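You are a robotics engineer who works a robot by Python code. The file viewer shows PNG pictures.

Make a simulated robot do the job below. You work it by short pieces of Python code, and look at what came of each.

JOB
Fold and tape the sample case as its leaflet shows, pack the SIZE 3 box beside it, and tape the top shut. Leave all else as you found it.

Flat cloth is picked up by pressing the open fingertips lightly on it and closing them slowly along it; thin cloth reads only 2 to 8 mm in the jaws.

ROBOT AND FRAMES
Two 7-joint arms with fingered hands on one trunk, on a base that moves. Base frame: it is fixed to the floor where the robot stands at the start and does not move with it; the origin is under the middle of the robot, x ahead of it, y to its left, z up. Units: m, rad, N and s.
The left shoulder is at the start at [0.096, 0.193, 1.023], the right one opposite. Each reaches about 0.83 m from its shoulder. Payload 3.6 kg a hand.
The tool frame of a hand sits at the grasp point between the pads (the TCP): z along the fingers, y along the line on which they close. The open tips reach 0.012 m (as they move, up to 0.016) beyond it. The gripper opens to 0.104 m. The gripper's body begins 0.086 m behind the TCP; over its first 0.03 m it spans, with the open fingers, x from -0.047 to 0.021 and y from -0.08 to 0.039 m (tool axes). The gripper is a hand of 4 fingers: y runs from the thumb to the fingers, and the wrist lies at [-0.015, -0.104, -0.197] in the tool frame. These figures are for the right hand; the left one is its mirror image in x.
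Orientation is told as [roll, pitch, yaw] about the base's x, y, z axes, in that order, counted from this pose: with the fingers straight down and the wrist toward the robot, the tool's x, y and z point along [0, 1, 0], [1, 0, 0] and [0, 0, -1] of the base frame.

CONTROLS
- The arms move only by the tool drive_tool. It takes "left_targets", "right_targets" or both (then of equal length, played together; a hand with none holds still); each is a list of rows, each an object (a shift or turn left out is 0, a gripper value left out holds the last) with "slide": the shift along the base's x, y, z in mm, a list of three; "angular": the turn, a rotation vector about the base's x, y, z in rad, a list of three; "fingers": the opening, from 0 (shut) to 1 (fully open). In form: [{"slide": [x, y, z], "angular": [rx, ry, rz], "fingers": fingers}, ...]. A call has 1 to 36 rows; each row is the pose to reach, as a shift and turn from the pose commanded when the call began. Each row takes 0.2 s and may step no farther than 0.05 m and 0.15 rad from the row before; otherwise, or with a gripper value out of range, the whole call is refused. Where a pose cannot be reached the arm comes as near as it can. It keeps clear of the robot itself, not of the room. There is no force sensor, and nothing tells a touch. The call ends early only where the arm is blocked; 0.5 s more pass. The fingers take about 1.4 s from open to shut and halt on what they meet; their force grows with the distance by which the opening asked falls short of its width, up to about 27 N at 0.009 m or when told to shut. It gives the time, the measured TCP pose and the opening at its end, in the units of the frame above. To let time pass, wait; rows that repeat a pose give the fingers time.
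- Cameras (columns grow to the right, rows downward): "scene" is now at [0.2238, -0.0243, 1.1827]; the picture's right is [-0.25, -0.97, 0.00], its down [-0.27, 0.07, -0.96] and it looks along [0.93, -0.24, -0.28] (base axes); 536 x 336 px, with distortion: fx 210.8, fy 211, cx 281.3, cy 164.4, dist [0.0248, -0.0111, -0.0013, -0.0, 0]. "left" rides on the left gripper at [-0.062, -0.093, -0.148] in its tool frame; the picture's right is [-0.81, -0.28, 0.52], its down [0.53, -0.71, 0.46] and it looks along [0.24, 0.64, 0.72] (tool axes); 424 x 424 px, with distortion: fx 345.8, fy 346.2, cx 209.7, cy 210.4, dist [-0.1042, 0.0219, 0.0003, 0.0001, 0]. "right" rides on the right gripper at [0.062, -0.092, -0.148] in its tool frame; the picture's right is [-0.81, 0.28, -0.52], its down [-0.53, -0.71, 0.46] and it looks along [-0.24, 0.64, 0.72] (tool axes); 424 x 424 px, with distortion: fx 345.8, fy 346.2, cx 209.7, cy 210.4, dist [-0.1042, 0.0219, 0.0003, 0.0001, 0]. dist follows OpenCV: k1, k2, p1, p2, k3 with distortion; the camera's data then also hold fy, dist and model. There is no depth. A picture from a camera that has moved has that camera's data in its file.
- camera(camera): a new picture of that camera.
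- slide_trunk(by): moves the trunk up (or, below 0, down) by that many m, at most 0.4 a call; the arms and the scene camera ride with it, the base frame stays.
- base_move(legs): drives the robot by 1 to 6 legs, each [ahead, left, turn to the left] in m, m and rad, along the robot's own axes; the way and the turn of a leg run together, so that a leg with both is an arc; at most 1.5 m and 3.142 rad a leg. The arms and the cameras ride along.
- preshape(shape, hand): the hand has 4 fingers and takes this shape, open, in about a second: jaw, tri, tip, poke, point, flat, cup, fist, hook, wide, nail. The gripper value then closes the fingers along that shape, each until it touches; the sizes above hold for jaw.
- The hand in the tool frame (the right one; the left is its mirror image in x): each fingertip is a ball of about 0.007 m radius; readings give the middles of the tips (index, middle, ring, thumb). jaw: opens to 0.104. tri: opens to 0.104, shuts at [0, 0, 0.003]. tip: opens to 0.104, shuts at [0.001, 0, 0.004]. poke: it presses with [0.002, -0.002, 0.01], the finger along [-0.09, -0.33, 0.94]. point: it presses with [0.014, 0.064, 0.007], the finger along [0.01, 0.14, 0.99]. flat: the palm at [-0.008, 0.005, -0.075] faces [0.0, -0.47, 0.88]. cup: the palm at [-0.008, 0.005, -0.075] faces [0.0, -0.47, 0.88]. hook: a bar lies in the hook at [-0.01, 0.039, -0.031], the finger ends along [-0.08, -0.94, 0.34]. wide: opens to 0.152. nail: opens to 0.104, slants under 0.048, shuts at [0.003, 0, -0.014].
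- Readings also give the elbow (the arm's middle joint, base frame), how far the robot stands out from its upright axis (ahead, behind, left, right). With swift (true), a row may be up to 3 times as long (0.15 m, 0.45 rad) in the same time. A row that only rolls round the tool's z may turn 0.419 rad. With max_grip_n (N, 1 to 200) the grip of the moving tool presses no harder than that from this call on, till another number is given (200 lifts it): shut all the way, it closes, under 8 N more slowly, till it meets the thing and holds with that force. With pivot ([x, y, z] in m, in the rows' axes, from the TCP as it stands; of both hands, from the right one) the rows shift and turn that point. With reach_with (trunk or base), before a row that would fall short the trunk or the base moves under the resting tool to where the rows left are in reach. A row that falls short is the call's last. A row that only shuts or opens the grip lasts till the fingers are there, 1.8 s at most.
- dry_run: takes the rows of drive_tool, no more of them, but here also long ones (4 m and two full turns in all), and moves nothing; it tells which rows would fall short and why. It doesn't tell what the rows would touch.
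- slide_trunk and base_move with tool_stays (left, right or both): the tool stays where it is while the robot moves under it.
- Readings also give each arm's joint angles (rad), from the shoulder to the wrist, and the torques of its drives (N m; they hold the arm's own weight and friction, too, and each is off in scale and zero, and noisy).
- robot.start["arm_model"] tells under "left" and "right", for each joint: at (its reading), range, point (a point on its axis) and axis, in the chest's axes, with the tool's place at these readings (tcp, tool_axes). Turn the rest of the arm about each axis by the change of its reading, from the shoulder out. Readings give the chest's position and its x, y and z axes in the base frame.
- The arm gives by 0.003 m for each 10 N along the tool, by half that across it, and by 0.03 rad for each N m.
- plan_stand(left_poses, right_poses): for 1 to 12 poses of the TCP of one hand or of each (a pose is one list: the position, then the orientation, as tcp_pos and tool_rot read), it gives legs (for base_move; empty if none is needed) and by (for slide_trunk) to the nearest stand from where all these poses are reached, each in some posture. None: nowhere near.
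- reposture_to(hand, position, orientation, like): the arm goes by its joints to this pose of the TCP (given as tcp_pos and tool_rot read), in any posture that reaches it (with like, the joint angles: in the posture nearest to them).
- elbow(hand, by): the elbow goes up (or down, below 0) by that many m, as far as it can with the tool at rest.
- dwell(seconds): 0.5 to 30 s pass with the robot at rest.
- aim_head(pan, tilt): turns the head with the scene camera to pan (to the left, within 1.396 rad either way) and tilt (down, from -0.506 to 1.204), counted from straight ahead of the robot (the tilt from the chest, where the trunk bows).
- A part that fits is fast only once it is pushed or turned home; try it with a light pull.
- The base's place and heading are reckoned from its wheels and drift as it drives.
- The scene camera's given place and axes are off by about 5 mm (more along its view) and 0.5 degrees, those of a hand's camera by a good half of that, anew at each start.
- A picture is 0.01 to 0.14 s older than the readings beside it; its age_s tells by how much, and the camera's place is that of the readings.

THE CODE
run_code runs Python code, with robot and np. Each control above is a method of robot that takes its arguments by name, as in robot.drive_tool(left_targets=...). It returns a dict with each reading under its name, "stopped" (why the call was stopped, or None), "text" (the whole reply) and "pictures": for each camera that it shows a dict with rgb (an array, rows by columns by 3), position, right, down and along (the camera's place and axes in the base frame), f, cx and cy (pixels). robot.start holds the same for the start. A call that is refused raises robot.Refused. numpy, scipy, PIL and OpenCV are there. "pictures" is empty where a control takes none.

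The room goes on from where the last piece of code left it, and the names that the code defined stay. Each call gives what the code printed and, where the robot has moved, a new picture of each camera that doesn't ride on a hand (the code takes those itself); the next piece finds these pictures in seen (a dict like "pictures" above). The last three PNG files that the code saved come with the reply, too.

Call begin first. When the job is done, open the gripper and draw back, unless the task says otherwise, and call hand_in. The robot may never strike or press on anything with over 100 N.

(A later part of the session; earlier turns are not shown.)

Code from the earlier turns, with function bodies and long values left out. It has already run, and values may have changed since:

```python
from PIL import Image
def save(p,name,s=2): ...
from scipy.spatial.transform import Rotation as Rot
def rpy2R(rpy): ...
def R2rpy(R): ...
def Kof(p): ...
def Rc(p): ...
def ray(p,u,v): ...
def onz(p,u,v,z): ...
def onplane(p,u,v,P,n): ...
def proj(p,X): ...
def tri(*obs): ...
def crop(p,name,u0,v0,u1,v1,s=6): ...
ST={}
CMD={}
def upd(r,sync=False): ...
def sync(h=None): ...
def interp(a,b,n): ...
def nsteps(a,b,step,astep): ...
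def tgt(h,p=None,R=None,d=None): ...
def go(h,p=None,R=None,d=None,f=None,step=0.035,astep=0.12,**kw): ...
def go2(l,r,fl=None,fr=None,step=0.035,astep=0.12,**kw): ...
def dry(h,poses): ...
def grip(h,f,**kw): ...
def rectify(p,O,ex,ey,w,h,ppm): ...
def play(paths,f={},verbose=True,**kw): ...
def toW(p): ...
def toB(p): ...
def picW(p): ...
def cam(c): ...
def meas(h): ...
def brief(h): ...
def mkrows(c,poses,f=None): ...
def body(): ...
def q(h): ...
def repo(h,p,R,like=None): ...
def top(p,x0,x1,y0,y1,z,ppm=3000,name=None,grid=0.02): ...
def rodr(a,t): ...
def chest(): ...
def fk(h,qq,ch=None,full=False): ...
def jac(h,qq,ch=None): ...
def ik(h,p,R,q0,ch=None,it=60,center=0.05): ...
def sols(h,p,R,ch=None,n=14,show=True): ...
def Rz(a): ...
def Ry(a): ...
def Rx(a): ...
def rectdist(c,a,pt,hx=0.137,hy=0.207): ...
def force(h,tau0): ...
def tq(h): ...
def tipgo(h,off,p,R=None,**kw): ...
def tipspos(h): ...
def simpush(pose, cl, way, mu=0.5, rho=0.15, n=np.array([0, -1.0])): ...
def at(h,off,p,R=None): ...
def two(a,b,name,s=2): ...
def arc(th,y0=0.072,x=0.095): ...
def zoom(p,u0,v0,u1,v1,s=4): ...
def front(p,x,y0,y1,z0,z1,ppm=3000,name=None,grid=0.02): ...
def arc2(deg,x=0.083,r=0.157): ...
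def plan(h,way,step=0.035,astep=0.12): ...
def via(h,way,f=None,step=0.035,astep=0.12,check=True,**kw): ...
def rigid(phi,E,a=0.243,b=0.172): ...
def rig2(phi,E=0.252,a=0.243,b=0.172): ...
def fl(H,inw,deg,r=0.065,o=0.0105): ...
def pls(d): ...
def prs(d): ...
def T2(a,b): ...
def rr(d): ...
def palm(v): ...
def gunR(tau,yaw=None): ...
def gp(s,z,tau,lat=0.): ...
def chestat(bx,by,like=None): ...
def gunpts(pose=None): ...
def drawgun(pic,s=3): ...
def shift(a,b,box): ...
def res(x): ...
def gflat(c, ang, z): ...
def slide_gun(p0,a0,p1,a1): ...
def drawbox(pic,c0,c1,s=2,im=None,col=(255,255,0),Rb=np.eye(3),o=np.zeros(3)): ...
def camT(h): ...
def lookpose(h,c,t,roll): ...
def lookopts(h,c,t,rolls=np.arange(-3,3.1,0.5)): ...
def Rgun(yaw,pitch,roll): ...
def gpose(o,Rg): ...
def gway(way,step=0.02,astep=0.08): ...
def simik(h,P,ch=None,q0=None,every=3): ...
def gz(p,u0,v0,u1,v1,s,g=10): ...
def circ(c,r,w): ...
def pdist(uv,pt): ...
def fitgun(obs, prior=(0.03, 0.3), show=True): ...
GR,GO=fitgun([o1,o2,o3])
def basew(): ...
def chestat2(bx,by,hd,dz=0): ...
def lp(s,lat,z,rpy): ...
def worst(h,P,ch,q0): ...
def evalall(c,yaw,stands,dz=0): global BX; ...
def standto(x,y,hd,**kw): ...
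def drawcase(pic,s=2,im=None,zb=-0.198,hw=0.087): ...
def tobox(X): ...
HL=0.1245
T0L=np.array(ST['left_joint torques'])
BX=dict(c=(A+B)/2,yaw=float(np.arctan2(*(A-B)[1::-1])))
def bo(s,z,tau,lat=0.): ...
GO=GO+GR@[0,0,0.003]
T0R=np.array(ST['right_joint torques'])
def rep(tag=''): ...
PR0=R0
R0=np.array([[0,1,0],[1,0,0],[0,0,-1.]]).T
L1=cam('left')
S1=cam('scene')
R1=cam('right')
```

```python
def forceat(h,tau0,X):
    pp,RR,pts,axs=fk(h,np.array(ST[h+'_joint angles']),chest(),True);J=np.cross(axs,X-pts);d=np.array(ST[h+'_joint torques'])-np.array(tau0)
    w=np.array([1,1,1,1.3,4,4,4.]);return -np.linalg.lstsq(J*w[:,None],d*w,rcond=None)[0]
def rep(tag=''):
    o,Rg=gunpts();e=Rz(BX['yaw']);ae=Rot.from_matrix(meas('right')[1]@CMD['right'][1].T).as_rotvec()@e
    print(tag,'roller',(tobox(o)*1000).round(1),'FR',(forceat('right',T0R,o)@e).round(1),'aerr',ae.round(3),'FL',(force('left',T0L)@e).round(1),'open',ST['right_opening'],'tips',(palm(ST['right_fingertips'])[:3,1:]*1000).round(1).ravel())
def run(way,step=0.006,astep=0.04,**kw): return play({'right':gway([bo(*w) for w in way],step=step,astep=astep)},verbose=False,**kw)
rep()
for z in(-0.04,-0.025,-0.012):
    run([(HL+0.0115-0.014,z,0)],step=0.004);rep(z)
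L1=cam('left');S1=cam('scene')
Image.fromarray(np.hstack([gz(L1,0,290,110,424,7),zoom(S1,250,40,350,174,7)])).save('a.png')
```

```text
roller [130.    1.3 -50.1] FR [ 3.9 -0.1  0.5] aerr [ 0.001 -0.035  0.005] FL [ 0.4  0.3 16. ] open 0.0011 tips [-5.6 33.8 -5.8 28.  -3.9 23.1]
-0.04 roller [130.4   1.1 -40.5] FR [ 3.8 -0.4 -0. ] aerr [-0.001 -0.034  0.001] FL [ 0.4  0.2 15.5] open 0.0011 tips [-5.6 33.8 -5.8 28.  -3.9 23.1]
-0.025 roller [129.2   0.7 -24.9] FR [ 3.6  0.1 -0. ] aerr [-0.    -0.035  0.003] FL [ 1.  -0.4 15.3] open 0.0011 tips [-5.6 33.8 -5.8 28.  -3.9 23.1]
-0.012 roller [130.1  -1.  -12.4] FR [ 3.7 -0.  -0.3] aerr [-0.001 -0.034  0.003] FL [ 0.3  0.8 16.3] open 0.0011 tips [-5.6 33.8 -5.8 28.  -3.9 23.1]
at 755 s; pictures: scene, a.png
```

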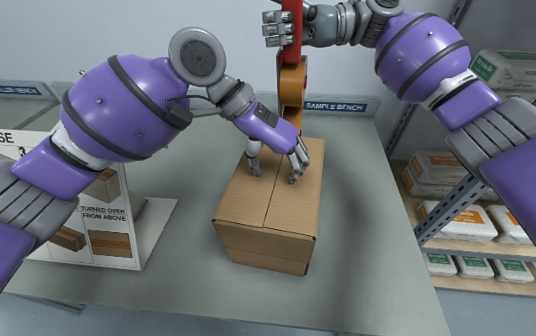

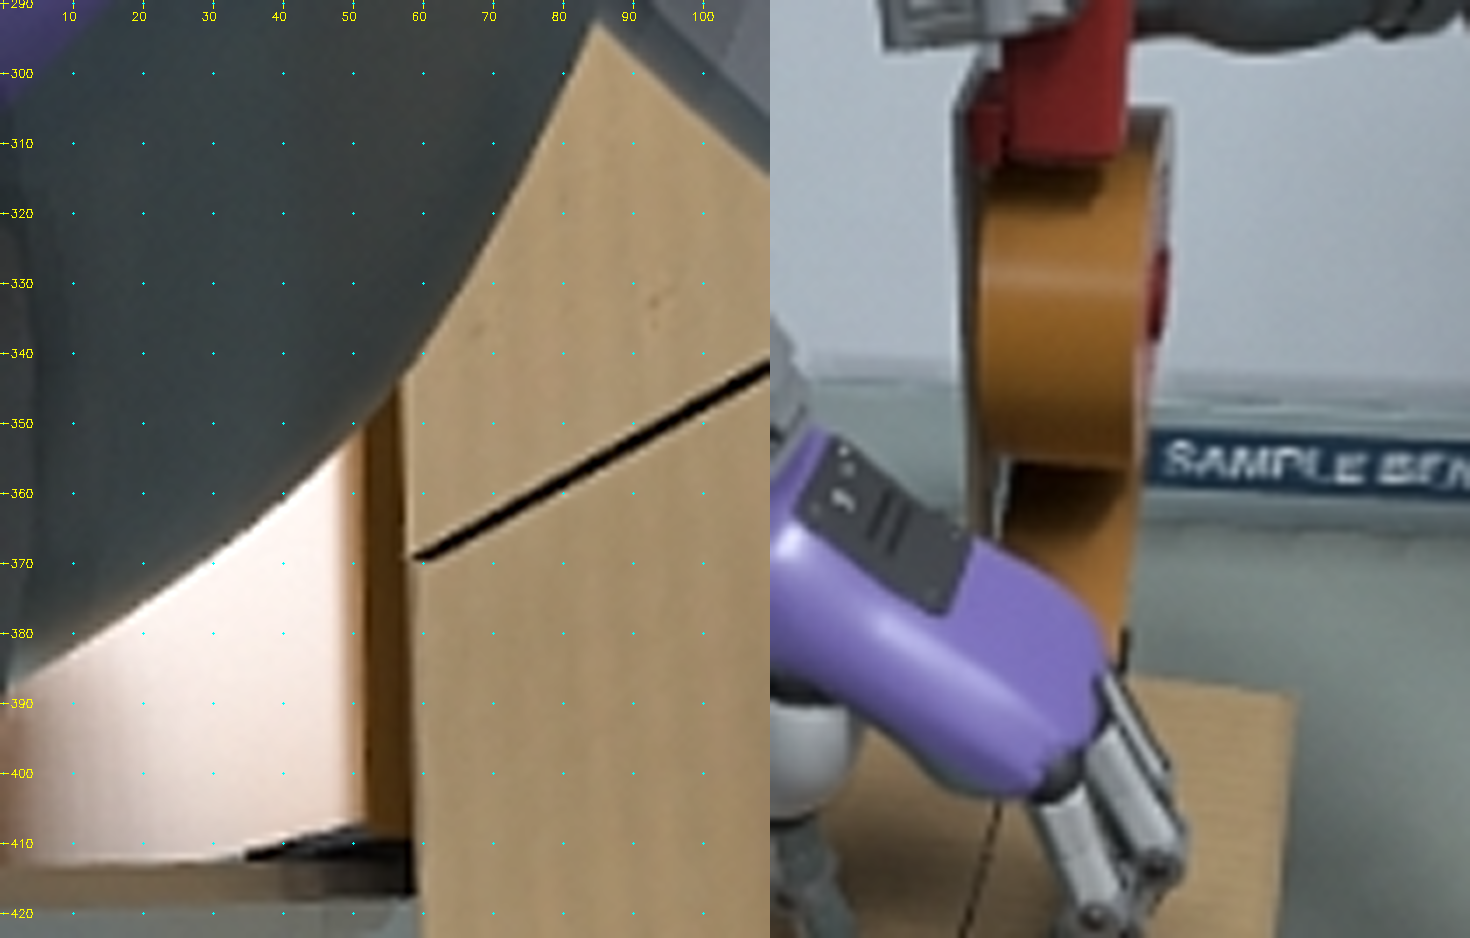

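```python
run([(HL+0.0115-0.012,-0.005,0),(HL+0.0115-0.004,0.003,0),(HL+0.0115-0.002,0.014,0)],step=0.004);rep()
L1=cam('left');S1=cam('scene')
Image.fromarray(np.hstack([gz(L1,0,290,110,424,7),zoom(S1,250,40,350,174,7)])).save('a.png')
```

```text
roller [133.5  -0.8  13.9] FR [-0.1 -0.9  0.8] aerr [-0.005  0.001 -0.   ] FL [ 1.5 -0.4 15.4] open 0.001 tips [-4.3 32.6 -5.8 28.  -3.9 23.1]
at 757 s; pictures: scene, a.png
```

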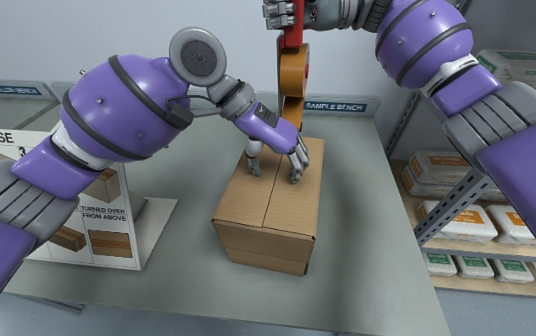

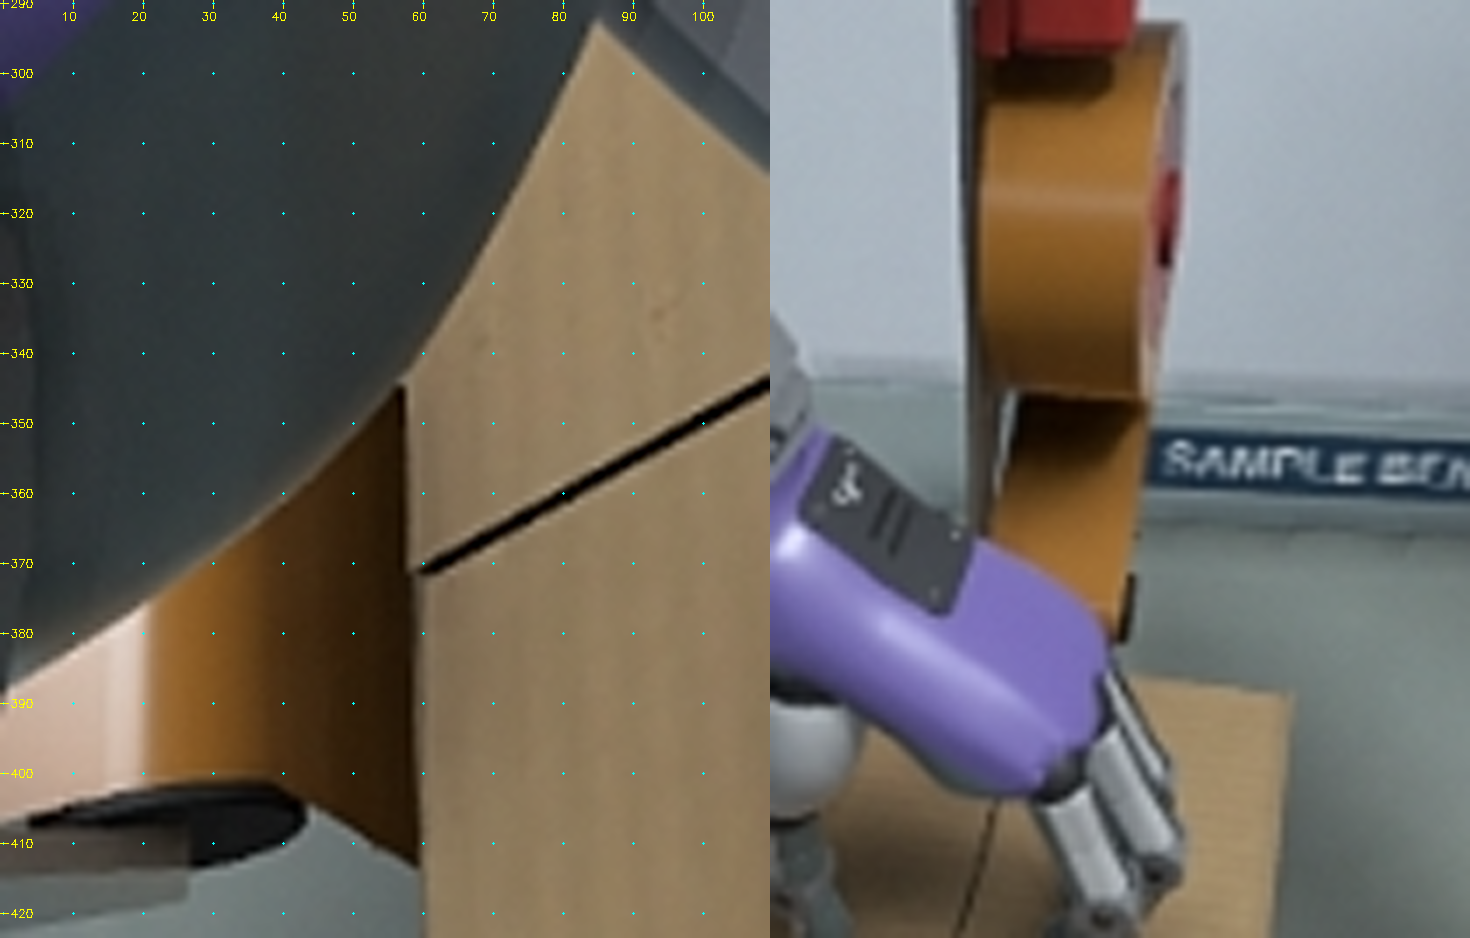

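```python
print(tobox(onz(L1,59.5,413,0.9745-0.004)))
run([(0.124,0.0125,2),(0.116,0.0115,3)],step=0.004);rep()
for z in(0.009,0.007):
    run([(0.114,z,3)],step=0.004);rep(z)
L1=cam('left');S1=cam('scene')
Image.fromarray(np.hstack([gz(L1,0,290,140,424,7),zoom(S1,250,40,350,174,7)])).save('a.png')
```

```text
[ 0.1222  0.0299 -0.004 ]
 roller [114.6   0.9  12.2] FR [-0.9 -0.7  0.9] aerr [ 0.001 -0.005 -0.002] FL [ 1.3  0.3 15.3] open 0.001 tips [-4.3 32.6 -5.8 28.  -3.9 23.1]
0.009 roller [113.9   1.    9.9] FR [-0.9 -0.3  0.8] aerr [ 0.001 -0.005 -0.002] FL [ 1.2 -0.5 14.8] open 0.001 tips [-4.3 32.6 -5.8 28.  -3.9 23.1]
0.007 roller [113.2   1.5   8.2] FR [-0.6 -0.8  3.6] aerr [ 0.004 -0.004 -0.   ] FL [ 1.1 -0.1 15.4] open 0.001 tips [-4.3 32.6 -5.8 28.  -3.9 23.1]
at 759 s; pictures: scene, a.png
```

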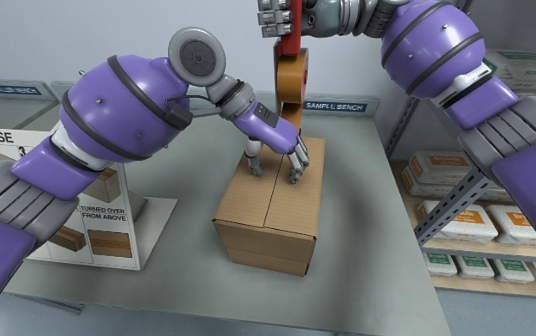

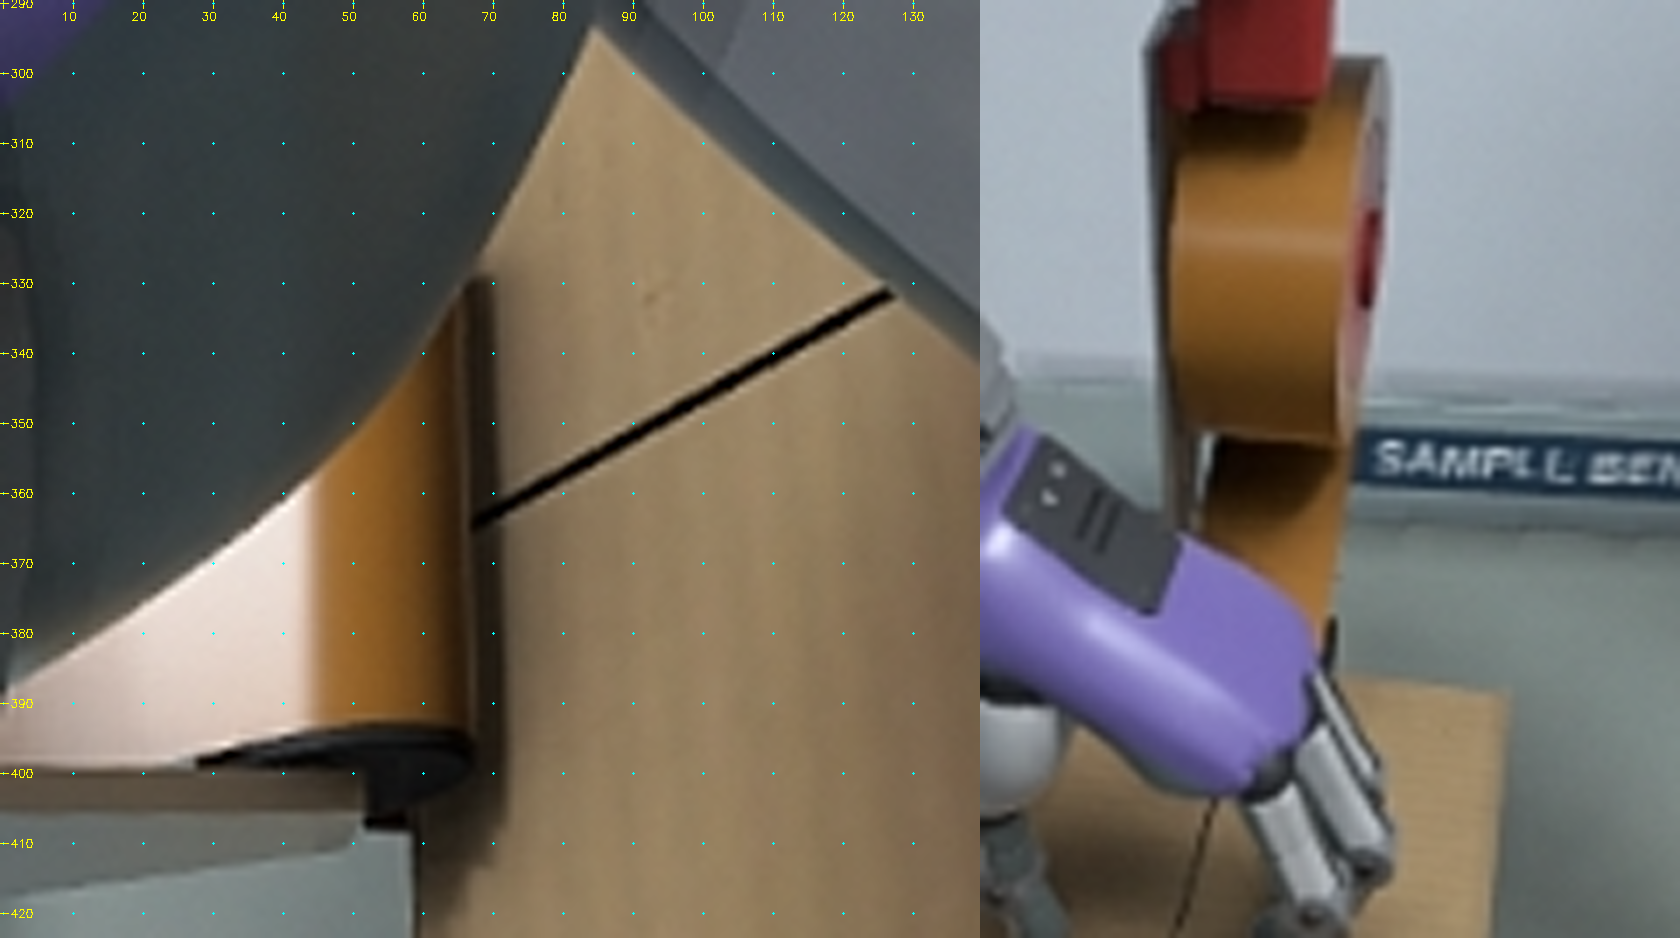

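```python
run([(0.114,0.0045,3)],step=0.003);rep()
for s_ in(0.095,0.075,0.06):
    run([(s_,0.0045,3)],step=0.005);rep(s_)
L1=cam('left');S1=cam('scene')
Image.fromarray(np.hstack([gz(L1,0,260,170,424,6),zoom(S1,240,20,350,184,6)])).save('a.png')
```

```text
roller [114.4   0.4   7.9] FR [-1.2  0.2  7.9] aerr [-0.004 -0.013  0.   ] FL [ 1.8 -0.5 14.7] open 0.001 tips [-4.8 33.3 -5.8 28.  -3.9 23.1]
0.095 roller [97.6 -1.5  7.8] FR [ 0.3 -1.4  9.9] aerr [-0.007 -0.02   0.002] FL [ 1.7 -0.4 14.7] open 0.001 tips [-4.8 33.3 -5.8 28.  -3.9 23.1]
0.075 roller [77.3 -1.2  8.5] FR [ 0.  -0.8 10. ] aerr [-0.008 -0.022  0.003] FL [ 1.7 -0.4 14.3] open 0.001 tips [-4.8 33.3 -5.8 28.  -3.9 23.1]
0.06 roller [62.4 -1.7  8.4] FR [-0.  -1.5  9.7] aerr [-0.007 -0.02   0.002] FL [ 1.5 -0.6 14.4] open 0.001 tips [-4.8 33.3 -5.8 28.  -3.9 23.1]
at 764 s; pictures: scene, a.png
```

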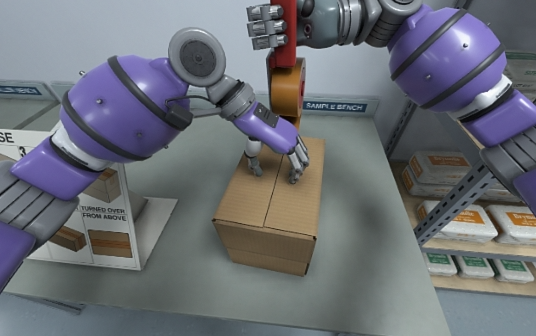

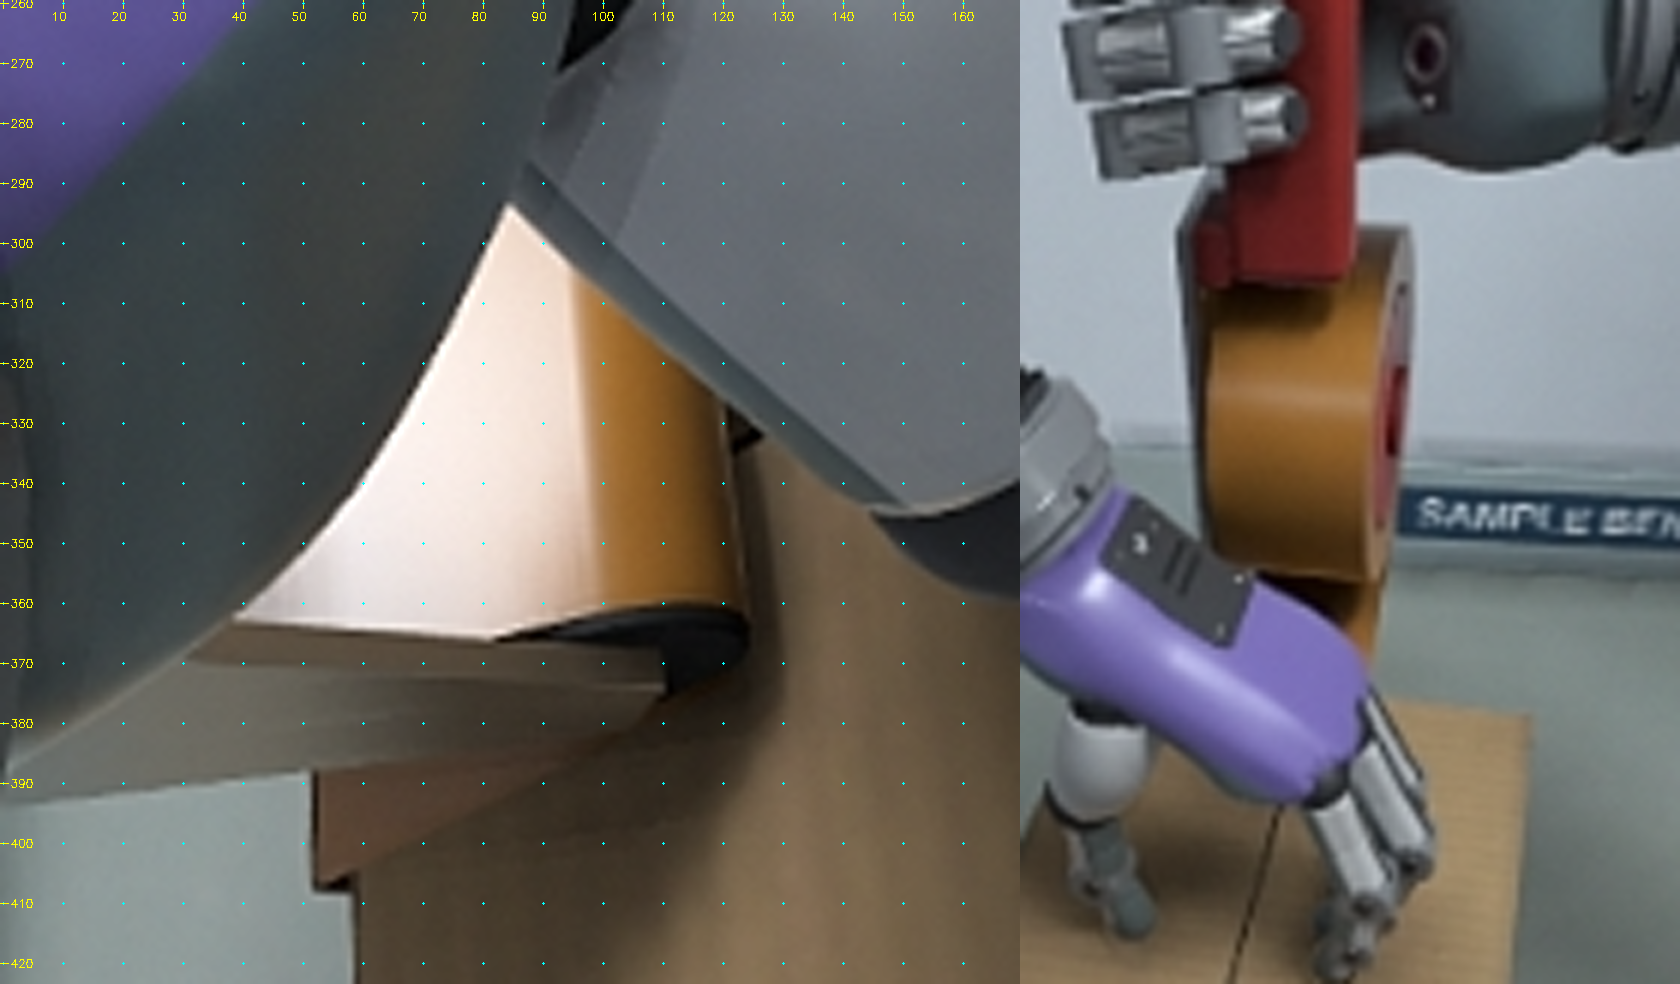

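```python
go('left',d=[0,0,0.03],step=0.006,verbose=False);rep()
via('left',[lp(-0.025,0.03,0.05,[0,0,-1.57]),lp(-0.02,0.13,0.06,[0,-0.25,-1.35])]);rep()
L1=cam('left');S1=cam('scene')
Image.fromarray(np.hstack([drawcase(L1,2,drawgun(L1,2),hw=0.085),zoom(S1,190,70,360,282,4)])).save('a.png')
```

```text
roller [62.9 -1.7  8.5] FR [-0.5 -1.2 10.2] aerr [-0.009 -0.019  0.   ] FL [-0.3  0.3 -0. ] open 0.001 tips [-4.8 33.3 -5.8 28.  -3.9 23.1]
left: p=[0.202  0.4695 1.0349] rpy=[ 0.003 -0.257 -1.451] open=0.0523 err=[-0.7  0.8  0.4] aerr=[-0.007 -0.004  0.002]
 roller [63.  -1.4  8.4] FR [-0.4 -0.9 10.7] aerr [-0.009 -0.02  -0.001] FL [ 0.7 -1.7 -0.9] open 0.001 tips [-4.8 33.3 -5.8 28.  -3.9 23.1]
at 766 s; pictures: scene, a.png
```

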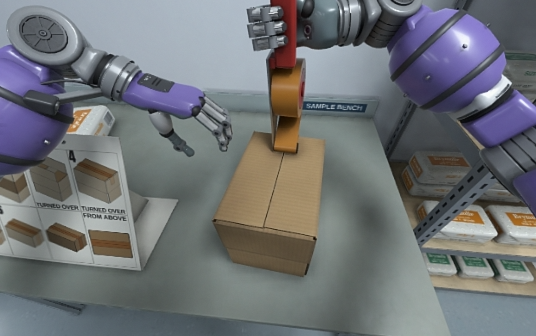

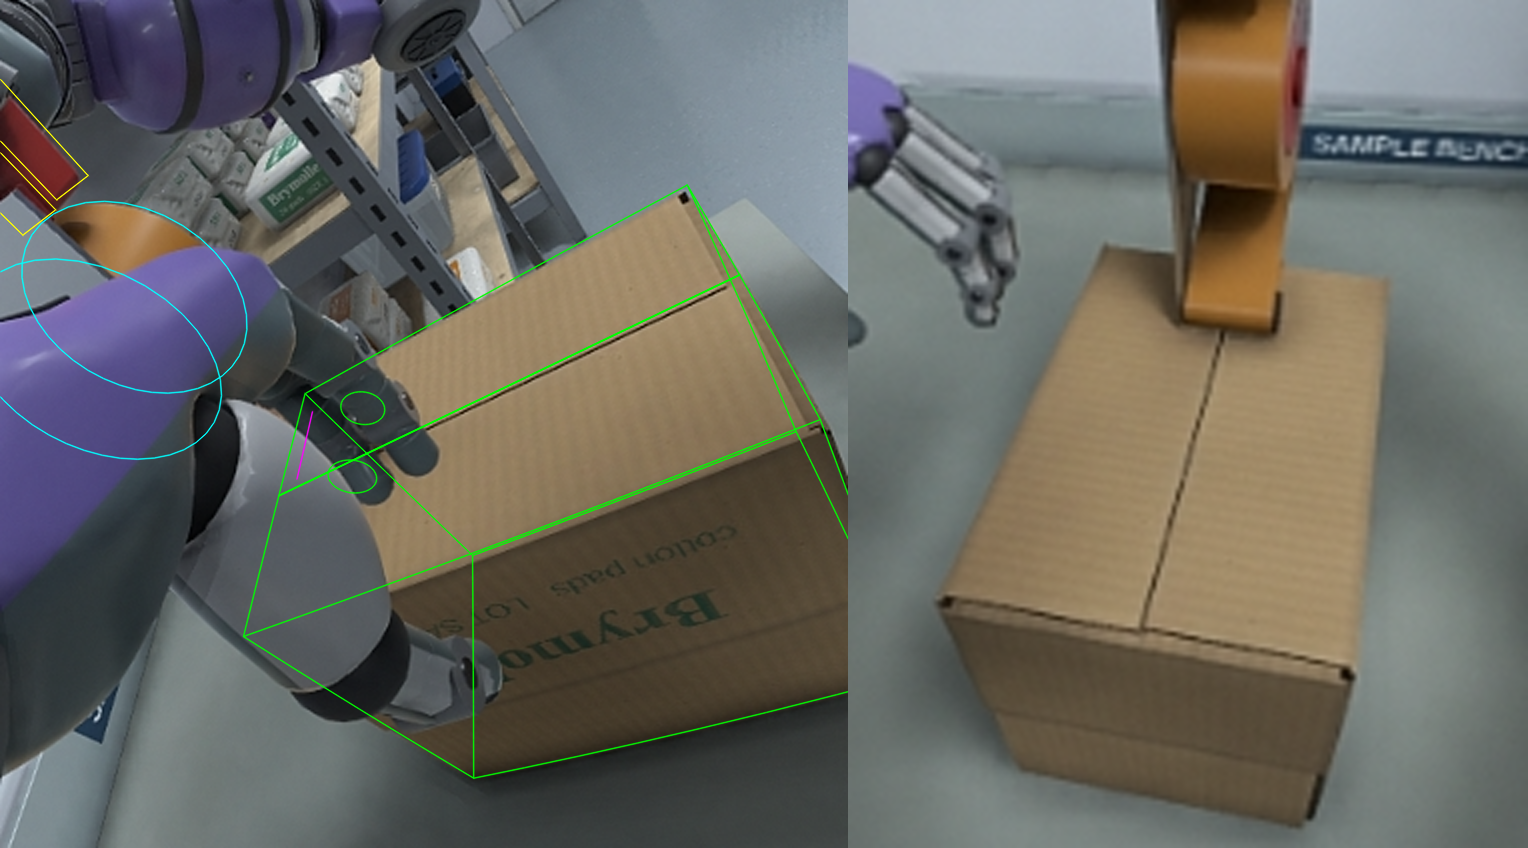

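```python
P=gway([bo(-0.10,0.0045,3,0.002)],step=0.01);print(dry('right',P)[:200]);simik('right',P,every=8)
for s_,la in((0.02,0.001),(-0.03,0.002),(-0.07,0.002)):
    ok=run([(s_,0.0045,3,la)],step=0.006);rep(s_)
    if not ok: break
q('right');body()
L1=cam('left');S1=cam('scene')
Image.fromarray(np.hstack([drawcase(L1,2,drawgun(L1,2),hw=0.085),zoom(S1,190,70,360,282,4)])).save('a.png')
```

```text
every row is in reach
right fingertips at the last pose, as now bent (base frame): [[0.944, -0.279, 1.225], [0.946, -0.283, 1.209], [0.947, -0.285, 1.191], [0.989, -0.223, 1.254]]
0 [ 1.44  0.49 -0.44  1.61  2.1  -1.25  1.02] 0.0 0.76 el [0.15 0.03 1.04] wr [0.33 0.18 1.21]
8 [ 1.3   0.47 -0.36  1.95  1.94 -1.18  1.25] 0.0 0.57 el [0.13 0.03 1.  ] wr [0.25 0.19 1.21]
16 [ 1.22  0.48 -0.38  2.23  1.81 -1.07  1.47] 0.0 0.28 el [0.11 0.03 0.99] wr [0.18 0.2  1.21]
0.02 roller [23.  -0.3  6.5] FR [ 0.  -2.4 13.4] aerr [-0.009 -0.021 -0.   ] FL [ 0.6 -1.7 -1.1] open 0.001 tips [-4.8 33.3 -5.8 28.  -3.9 23.1]
-0.03 roller [-26.7   0.3   7.5] FR [ 0.  -3.9 13.1] aerr [-0.009 -0.018 -0.001] FL [ 0.2 -1.3 -0.4] open 0.001 tips [-4.8 33.3 -5.8 28.  -3.9 23.1]
-0.07 roller [-65.7  -0.2   7.6] FR [ 0.  -4.9 17. ] aerr [-0.009 -0.021 -0.   ] FL [ 0.5 -1.3 -0.7] open 0.001 tips [-4.8 33.3 -5.8 28.  -3.9 23.1]
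right [1.614, 0.857, -0.897, 2.117, 2.313, -0.688, 1.065] [10.52, 3.18, 4.18, 0.74, -0.18, 0.02, -0.05]
base [-0.2374  0.2745] 0.254 chest [-0.1891  0.286   1.1865] bow 0.48 travel [-0.408, 0.128] elbows [-0.0427  0.7135  1.0695] [ 0.1363 -0.0535  1.0997]
at 772 s; pictures: scene, a.png
```

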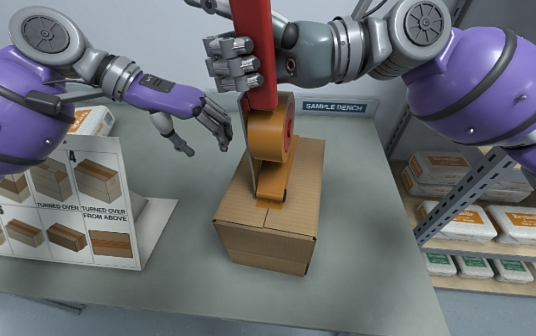

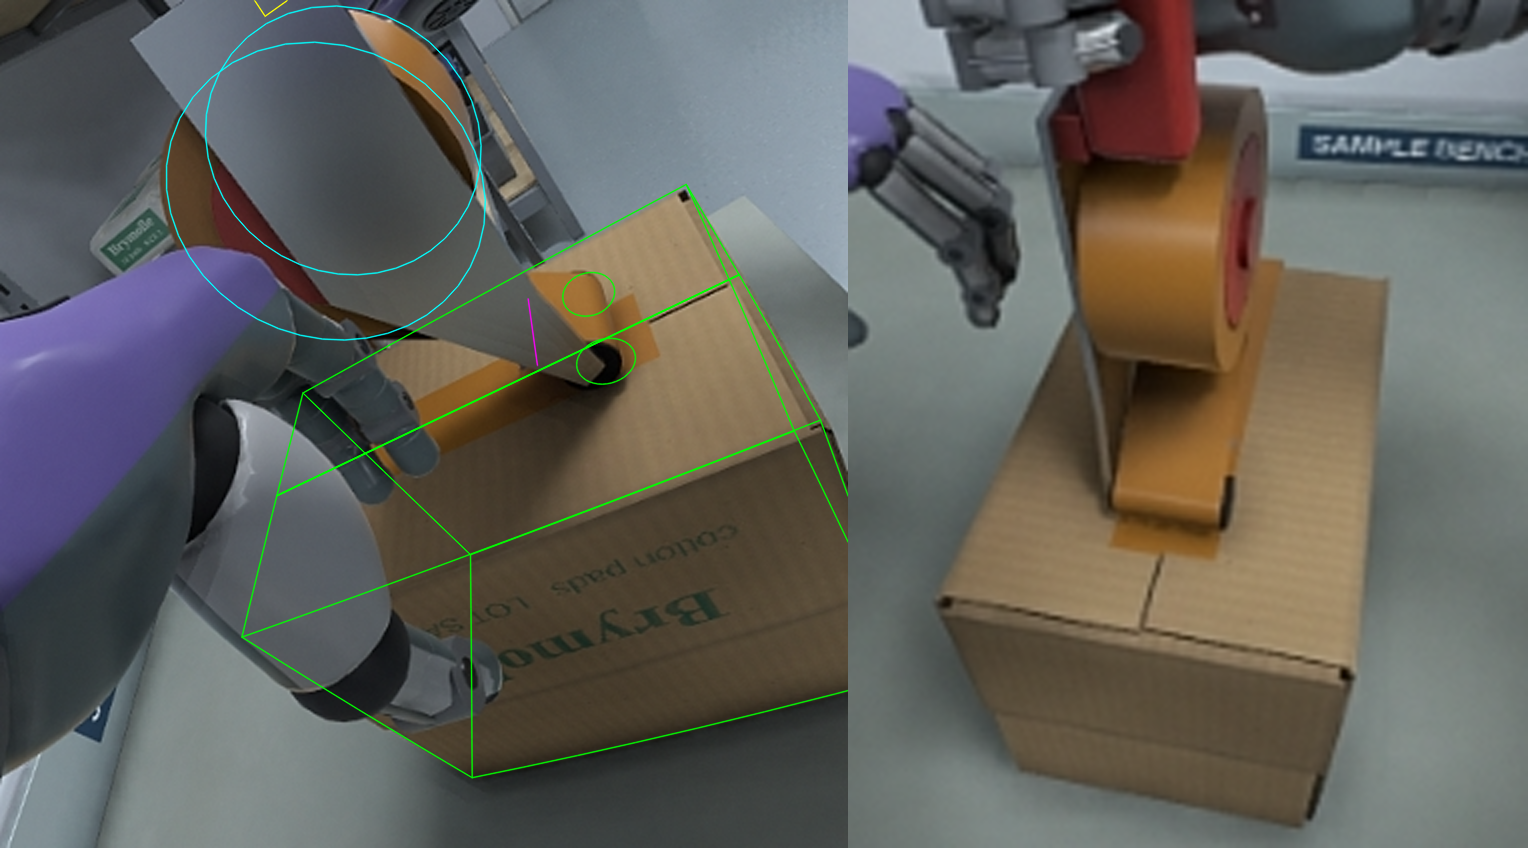

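```python
R2P=[gp(-0.07,0.0045,10),gp(-0.117,0.0045,35),gp(-HL-0.0115,-0.0,48),gp(-HL-0.0115,-0.055,48),gp(-HL-0.016,-0.06,20)]
qr2=np.array(ST['right_joint angles']);ql2=np.array(ST['left_joint angles'])
o,Rg=gunpts(R2P[3]);he=o+Rg@[-0.296,0.0315,0]
for st in[(-0.37,0.30,0.254),(-0.40,0.30,0.254),(-0.40,0.25,0.254),(-0.40,0.33,0.1),(-0.37,0.30,0.1),(-0.40,0.3,0.0)]:
    ch=chestat2(*st);print(st,'R %.2f'%worst('right',R2P,ch,qr2),['%.2f'%worst('left',[CMD['left'],lp(s_,0.062,0.01,r)],ch,ql2) for s_,r in((-0.03,[0,-0.3,-1.57]),(-0.03,[-0.3,-0.3,-1.0]),(-0.03,[-0.5,-0.2,-0.6]))],(Rz(-st[2])@(he-[st[0],st[1],0])).round(2))
```

```text
(-0.37, 0.3, 0.254) R -0.13 ['0.37', '0.45', '0.45'] [0.26 0.01 1.14]
(-0.4, 0.3, 0.254) R 0.06 ['-0.24', '0.07', '0.07'] [ 0.29 -0.    1.14]
(-0.4, 0.25, 0.254) R 0.14 ['-0.09', '-0.25', '-0.57'] [0.3  0.05 1.14]
(-0.4, 0.33, 0.1) R 0.14 ['0.40', '0.49', '0.49'] [0.28 0.01 1.14]
(-0.37, 0.3, 0.1) R 0.07 ['0.48', '0.49', '0.49'] [0.25 0.05 1.14]
(-0.4, 0.3, 0.0) R 0.25 ['0.46', '0.47', '0.47'] [0.28 0.07 1.14]
at 772 s; pictures: none, as the robot has not moved
```

```python
for st in[(-0.42,0.28,0.02),(-0.43,0.26,0.0)]:
    ch=chestat2(*st);print(st,'R %.2f'%worst('right',R2P,ch,qr2),['%.2f'%worst('left',[CMD['left'],lp(s_,0.062,0.01,r)],ch,ql2) for s_,r in((-0.03,[0,-0.3,-1.57]),(-0.03,[-0.3,-0.3,-1.0]),(-0.03,[-0.5,-0.2,-0.6]))])
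run([(-0.075,0.005,12,0.002)],step=0.006,astep=0.03);rep();print(brief('right'),brief('left'))
r=standto(-0.42,0.28,0.02,tool_stays='both')
rep();print(brief('right'),brief('left'));q('right')
upd(robot.aim_head(pan=0.05,tilt=0.75))
L1=cam('left');S1=cam('scene')
Image.fromarray(np.hstack([drawcase(L1,2,drawgun(L1,2),hw=0.085),zoom(S1,190,40,360,252,4)])).save('a.png')
```

```text
(-0.42, 0.28, 0.02) R 0.34 ['0.29', '0.35', '0.35']
(-0.43, 0.26, 0.0) R 0.43 ['0.16', '0.20', '0.20']
 roller [-72.3   0.3   7.7] FR [-1.1 -9.5 17.9] aerr [-0.009 -0.017  0.001] FL [ 0.5 -1.2 -0.5] open 0.001 tips [-4.8 33.3 -5.8 28.  -3.9 23.1]
right: p=[0.066  0.4017 1.2138] rpy=[1.512 0.146 0.937] open=0.001 err=[-1.4  0.3  1. ] aerr=[-0.01  -0.016  0.001] left: p=[0.2026 0.4691 1.0346] rpy=[ 0.003 -0.253 -1.452] open=0.0523 err=[-0.2  0.4  0.1] aerr=[-0.003 -0.003  0.001]
None []
base [-0.4181  0.2775] 0.01 chest [-0.3661  0.2808  1.1834] bow 0.48 travel [-0.407, 0.129] elbows [-0.0745  0.6132  1.1279] [-0.0443  0.0276  1.1194]
 roller [-70.7  -1.5   7.8] FR [-1.6 -1.5  5.8] aerr [-0.009 -0.009 -0.006] FL [ 1.6 -2.7 -4.5] open 0.001 tips [-4.8 33.3 -5.8 28.  -5.1 23.4]
right: p=[0.0697 0.4    1.2145] rpy=[1.519 0.15  0.931] open=0.001 err=[ 2.3 -1.3  1.7] aerr=[-0.009 -0.008 -0.006] left: p=[0.2057 0.4656 1.035 ] rpy=[ 0.002 -0.251 -1.461] open=0.0523 err=[ 2.9 -3.1  0.5] aerr=[-0.001 -0.002 -0.008]
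right [1.81, 0.272, -0.927, 1.211, 2.346, -1.199, 0.613] [18.05, 0.56, 5.59, 2.51, 0.37, 0.68, -0.17]
at 781 s; pictures: scene, a.png
```

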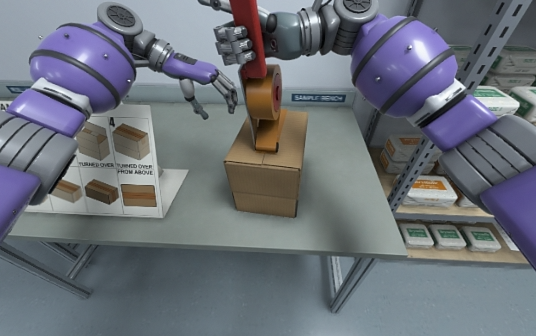

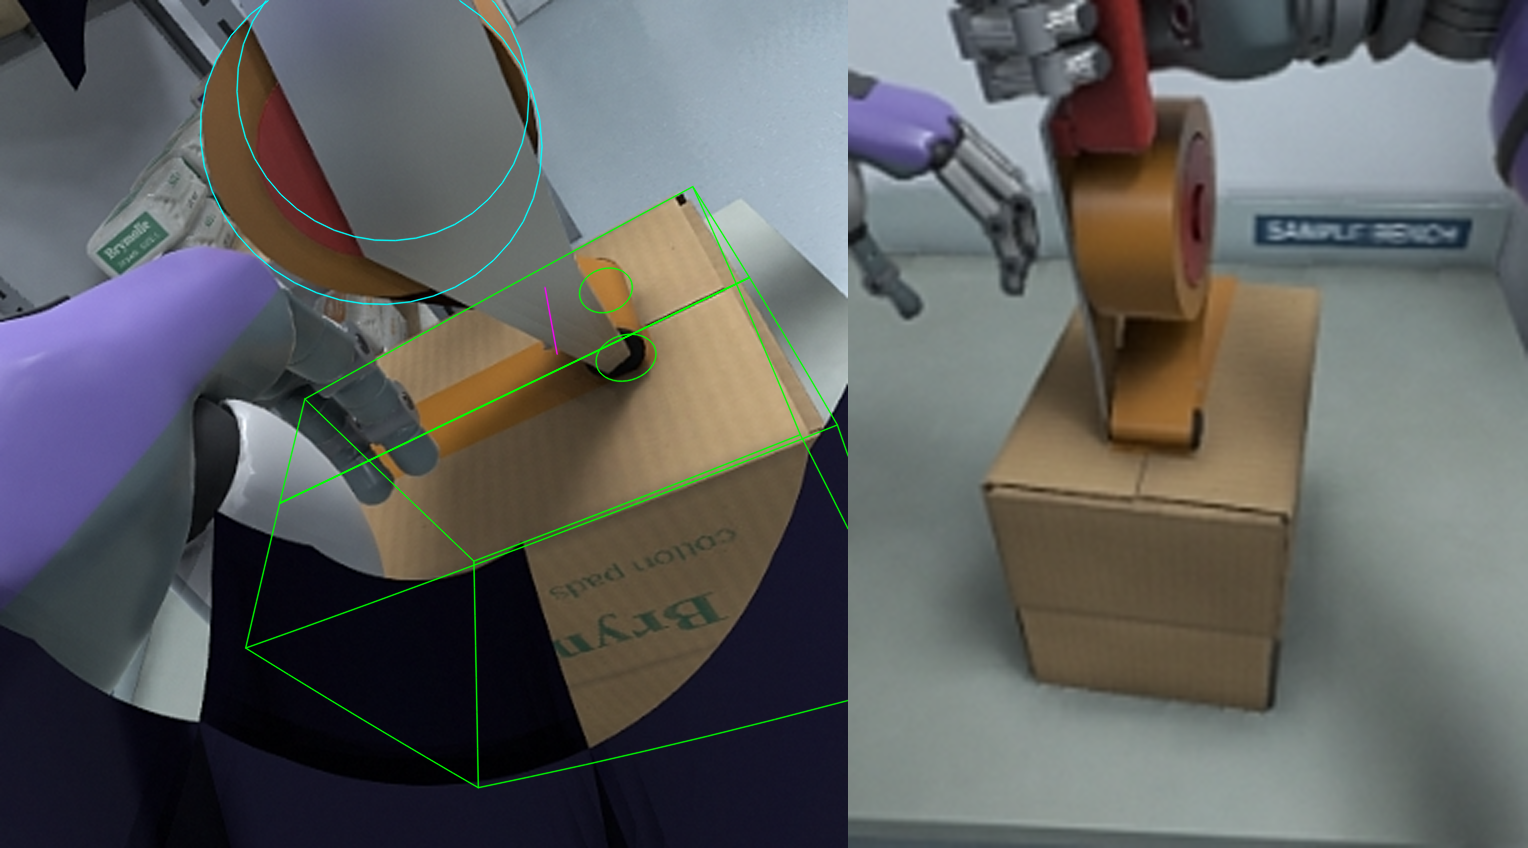

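```python
B=onz(L1,724/2-.25,287/2-.25,0.9745);A=onz(L1,650/2-.25,322/2-.25,0.9745);print(tobox(B),tobox(A))
BX['yaw']-=0.008;BX['c']=B+0.117*Rz(BX['yaw'])[:,0];print(BX)
sync('left');CMD['right']=(CMD['right'][0]+[0.0024,-0.002,0.0003],Rz(-0.007)@CMD['right'][1]);print(tobox(gunpts(CMD['right'])[0]));rep()
run([(-0.095,0.005,24,0.003),(-0.110,0.005,35,0.003)],step=0.005,astep=0.03);rep();q('right')
S1=cam('scene');Image.fromarray(zoom(S1,190,40,360,252,5)).save('a.png')
```

```text
[-0.1146 -0.0012  0.    ] [-0.0829 -0.0017  0.    ]
{'c': array([0.2116, 0.335 , 0.9745]), 'yaw': -0.11002564815980417}
[-0.0752  0.0013  0.0053]
 roller [-73.1   0.    8. ] FR [-0.7 -2.7  3. ] aerr [-0.008 -0.009  0.001] FL [ 1.6 -2.8 -4.9] open 0.001 tips [-4.8 33.3 -5.8 28.  -4.1 22.8]
 roller [-109.8   -0.6    7.8] FR [-5.3 -6.   7.2] aerr [-0.009 -0.004 -0.004] FL [ 1.8 -2.7 -5. ] open 0.001 tips [-4.8 33.3 -5.8 28.  -6.4 23.6]
right [1.733, 0.469, -1.011, 1.874, 2.026, -0.881, 0.705] [16.03, -0.09, 8.27, 0.95, 0.22, 1.32, -0.3]
at 785 s; pictures: scene, a.png
```

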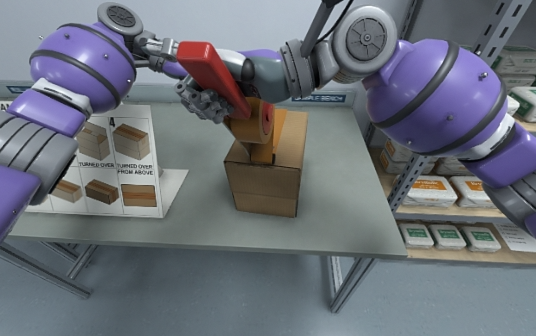

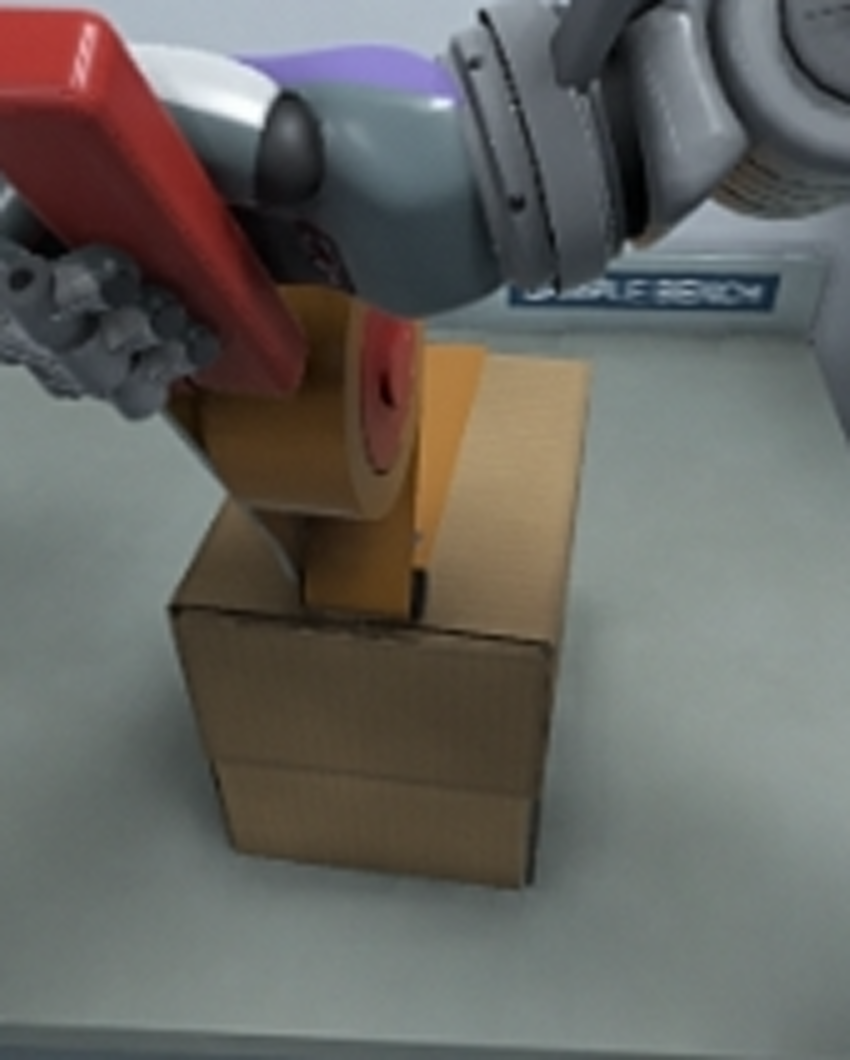

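```python
LR=[0,0,-1.25]
ok=via('left',[lp(-0.01,0.08,0.05,[0,-0.15,-1.25]),lp(-0.01,0.008,0.03,LR)]);q('left');T0L=np.array(ST['left_joint torques'])
if ok:
    for z in(0.012,0.006,0.002):
        go('left',*lp(-0.01,0.008,z,LR),step=0.006,verbose=False);print(z,tobox(meas('left')[0]),force('left',T0L).round(1))
rep()
L1=cam('left');S1=cam('scene')
Image.fromarray(np.hstack([drawcase(L1,2,drawgun(L1,2),hw=0.085),zoom(S1,190,40,360,252,4)])).save('a.png')
```

```text
left: p=[0.2023 0.3458 1.0064] rpy=[-0.002  0.003 -1.362] open=0.0523 err=[-0.2  1.8  1.9] aerr=[ 0.003  0.003 -0.002]
left [1.799, 0.349, -0.897, 1.047, 1.515, -1.482, -0.789] [21.15, 1.17, 5.25, 1.92, 0.56, 0.74, -0.21]
0.012 [-0.0092  0.0089  0.0133] [ 0.8 -0.8 -1.1]
0.006 [-0.0096  0.0067  0.0123] [2.4 0.  6.2]
0.002 [-0.009   0.0057  0.0106] [ 1.6  0.6 12.9]
 roller [-110.7    0.3    6.7] FR [-4.9 -5.1  6. ] aerr [-0.009 -0.003 -0.003] FL [ 1.6  0.7 12.9] open 0.001 tips [-4.8 33.3 -5.8 28.  -6.4 23.6]
at 789 s; pictures: scene, a.png
```

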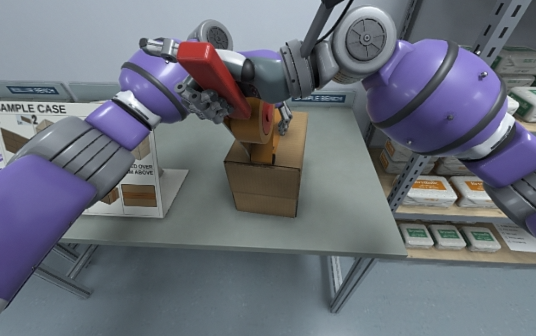

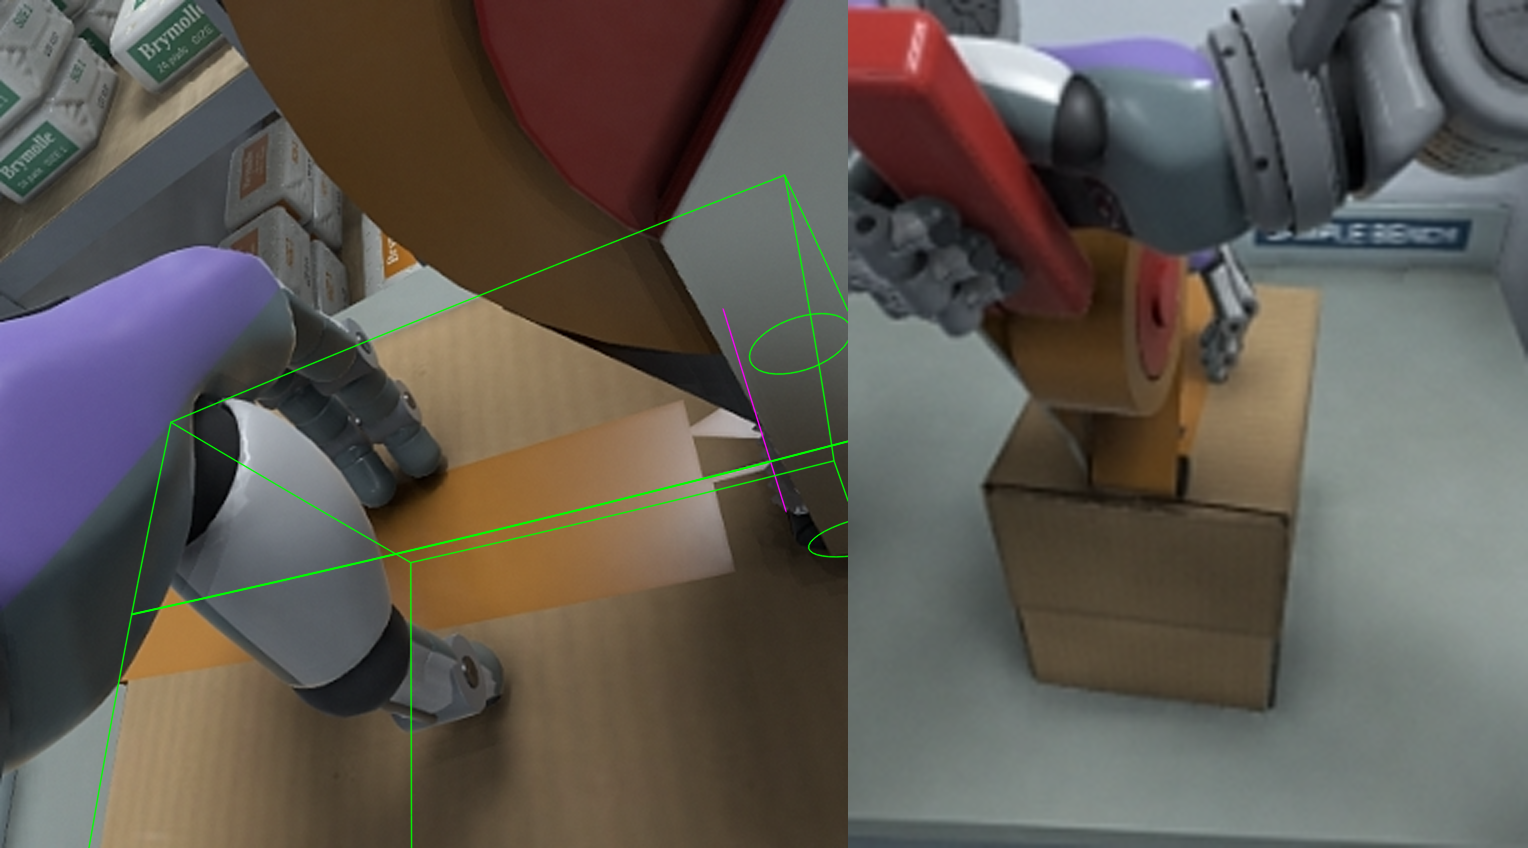

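```python
Image.fromarray(gz(L1,280,150,424,320,8)).save('a.png')
for uv in[(342,201),(366,285),(347,216),(357,241),(382,233)]: print(uv,tobox(onz(L1,*uv,0.9745)))
R1=cam('right');save(R1,'b.png')
```

```text
(342, 201) [-0.0813 -0.0218  0.    ]
(366, 285) [-0.0828  0.0236  0.    ]
(347, 216) [-0.0819 -0.0126  0.    ]
(357, 241) [-0.0836  0.0018  0.    ]
(382, 233) [-0.0953  0.001   0.    ]
at 789 s; pictures: a.png, b.png
```

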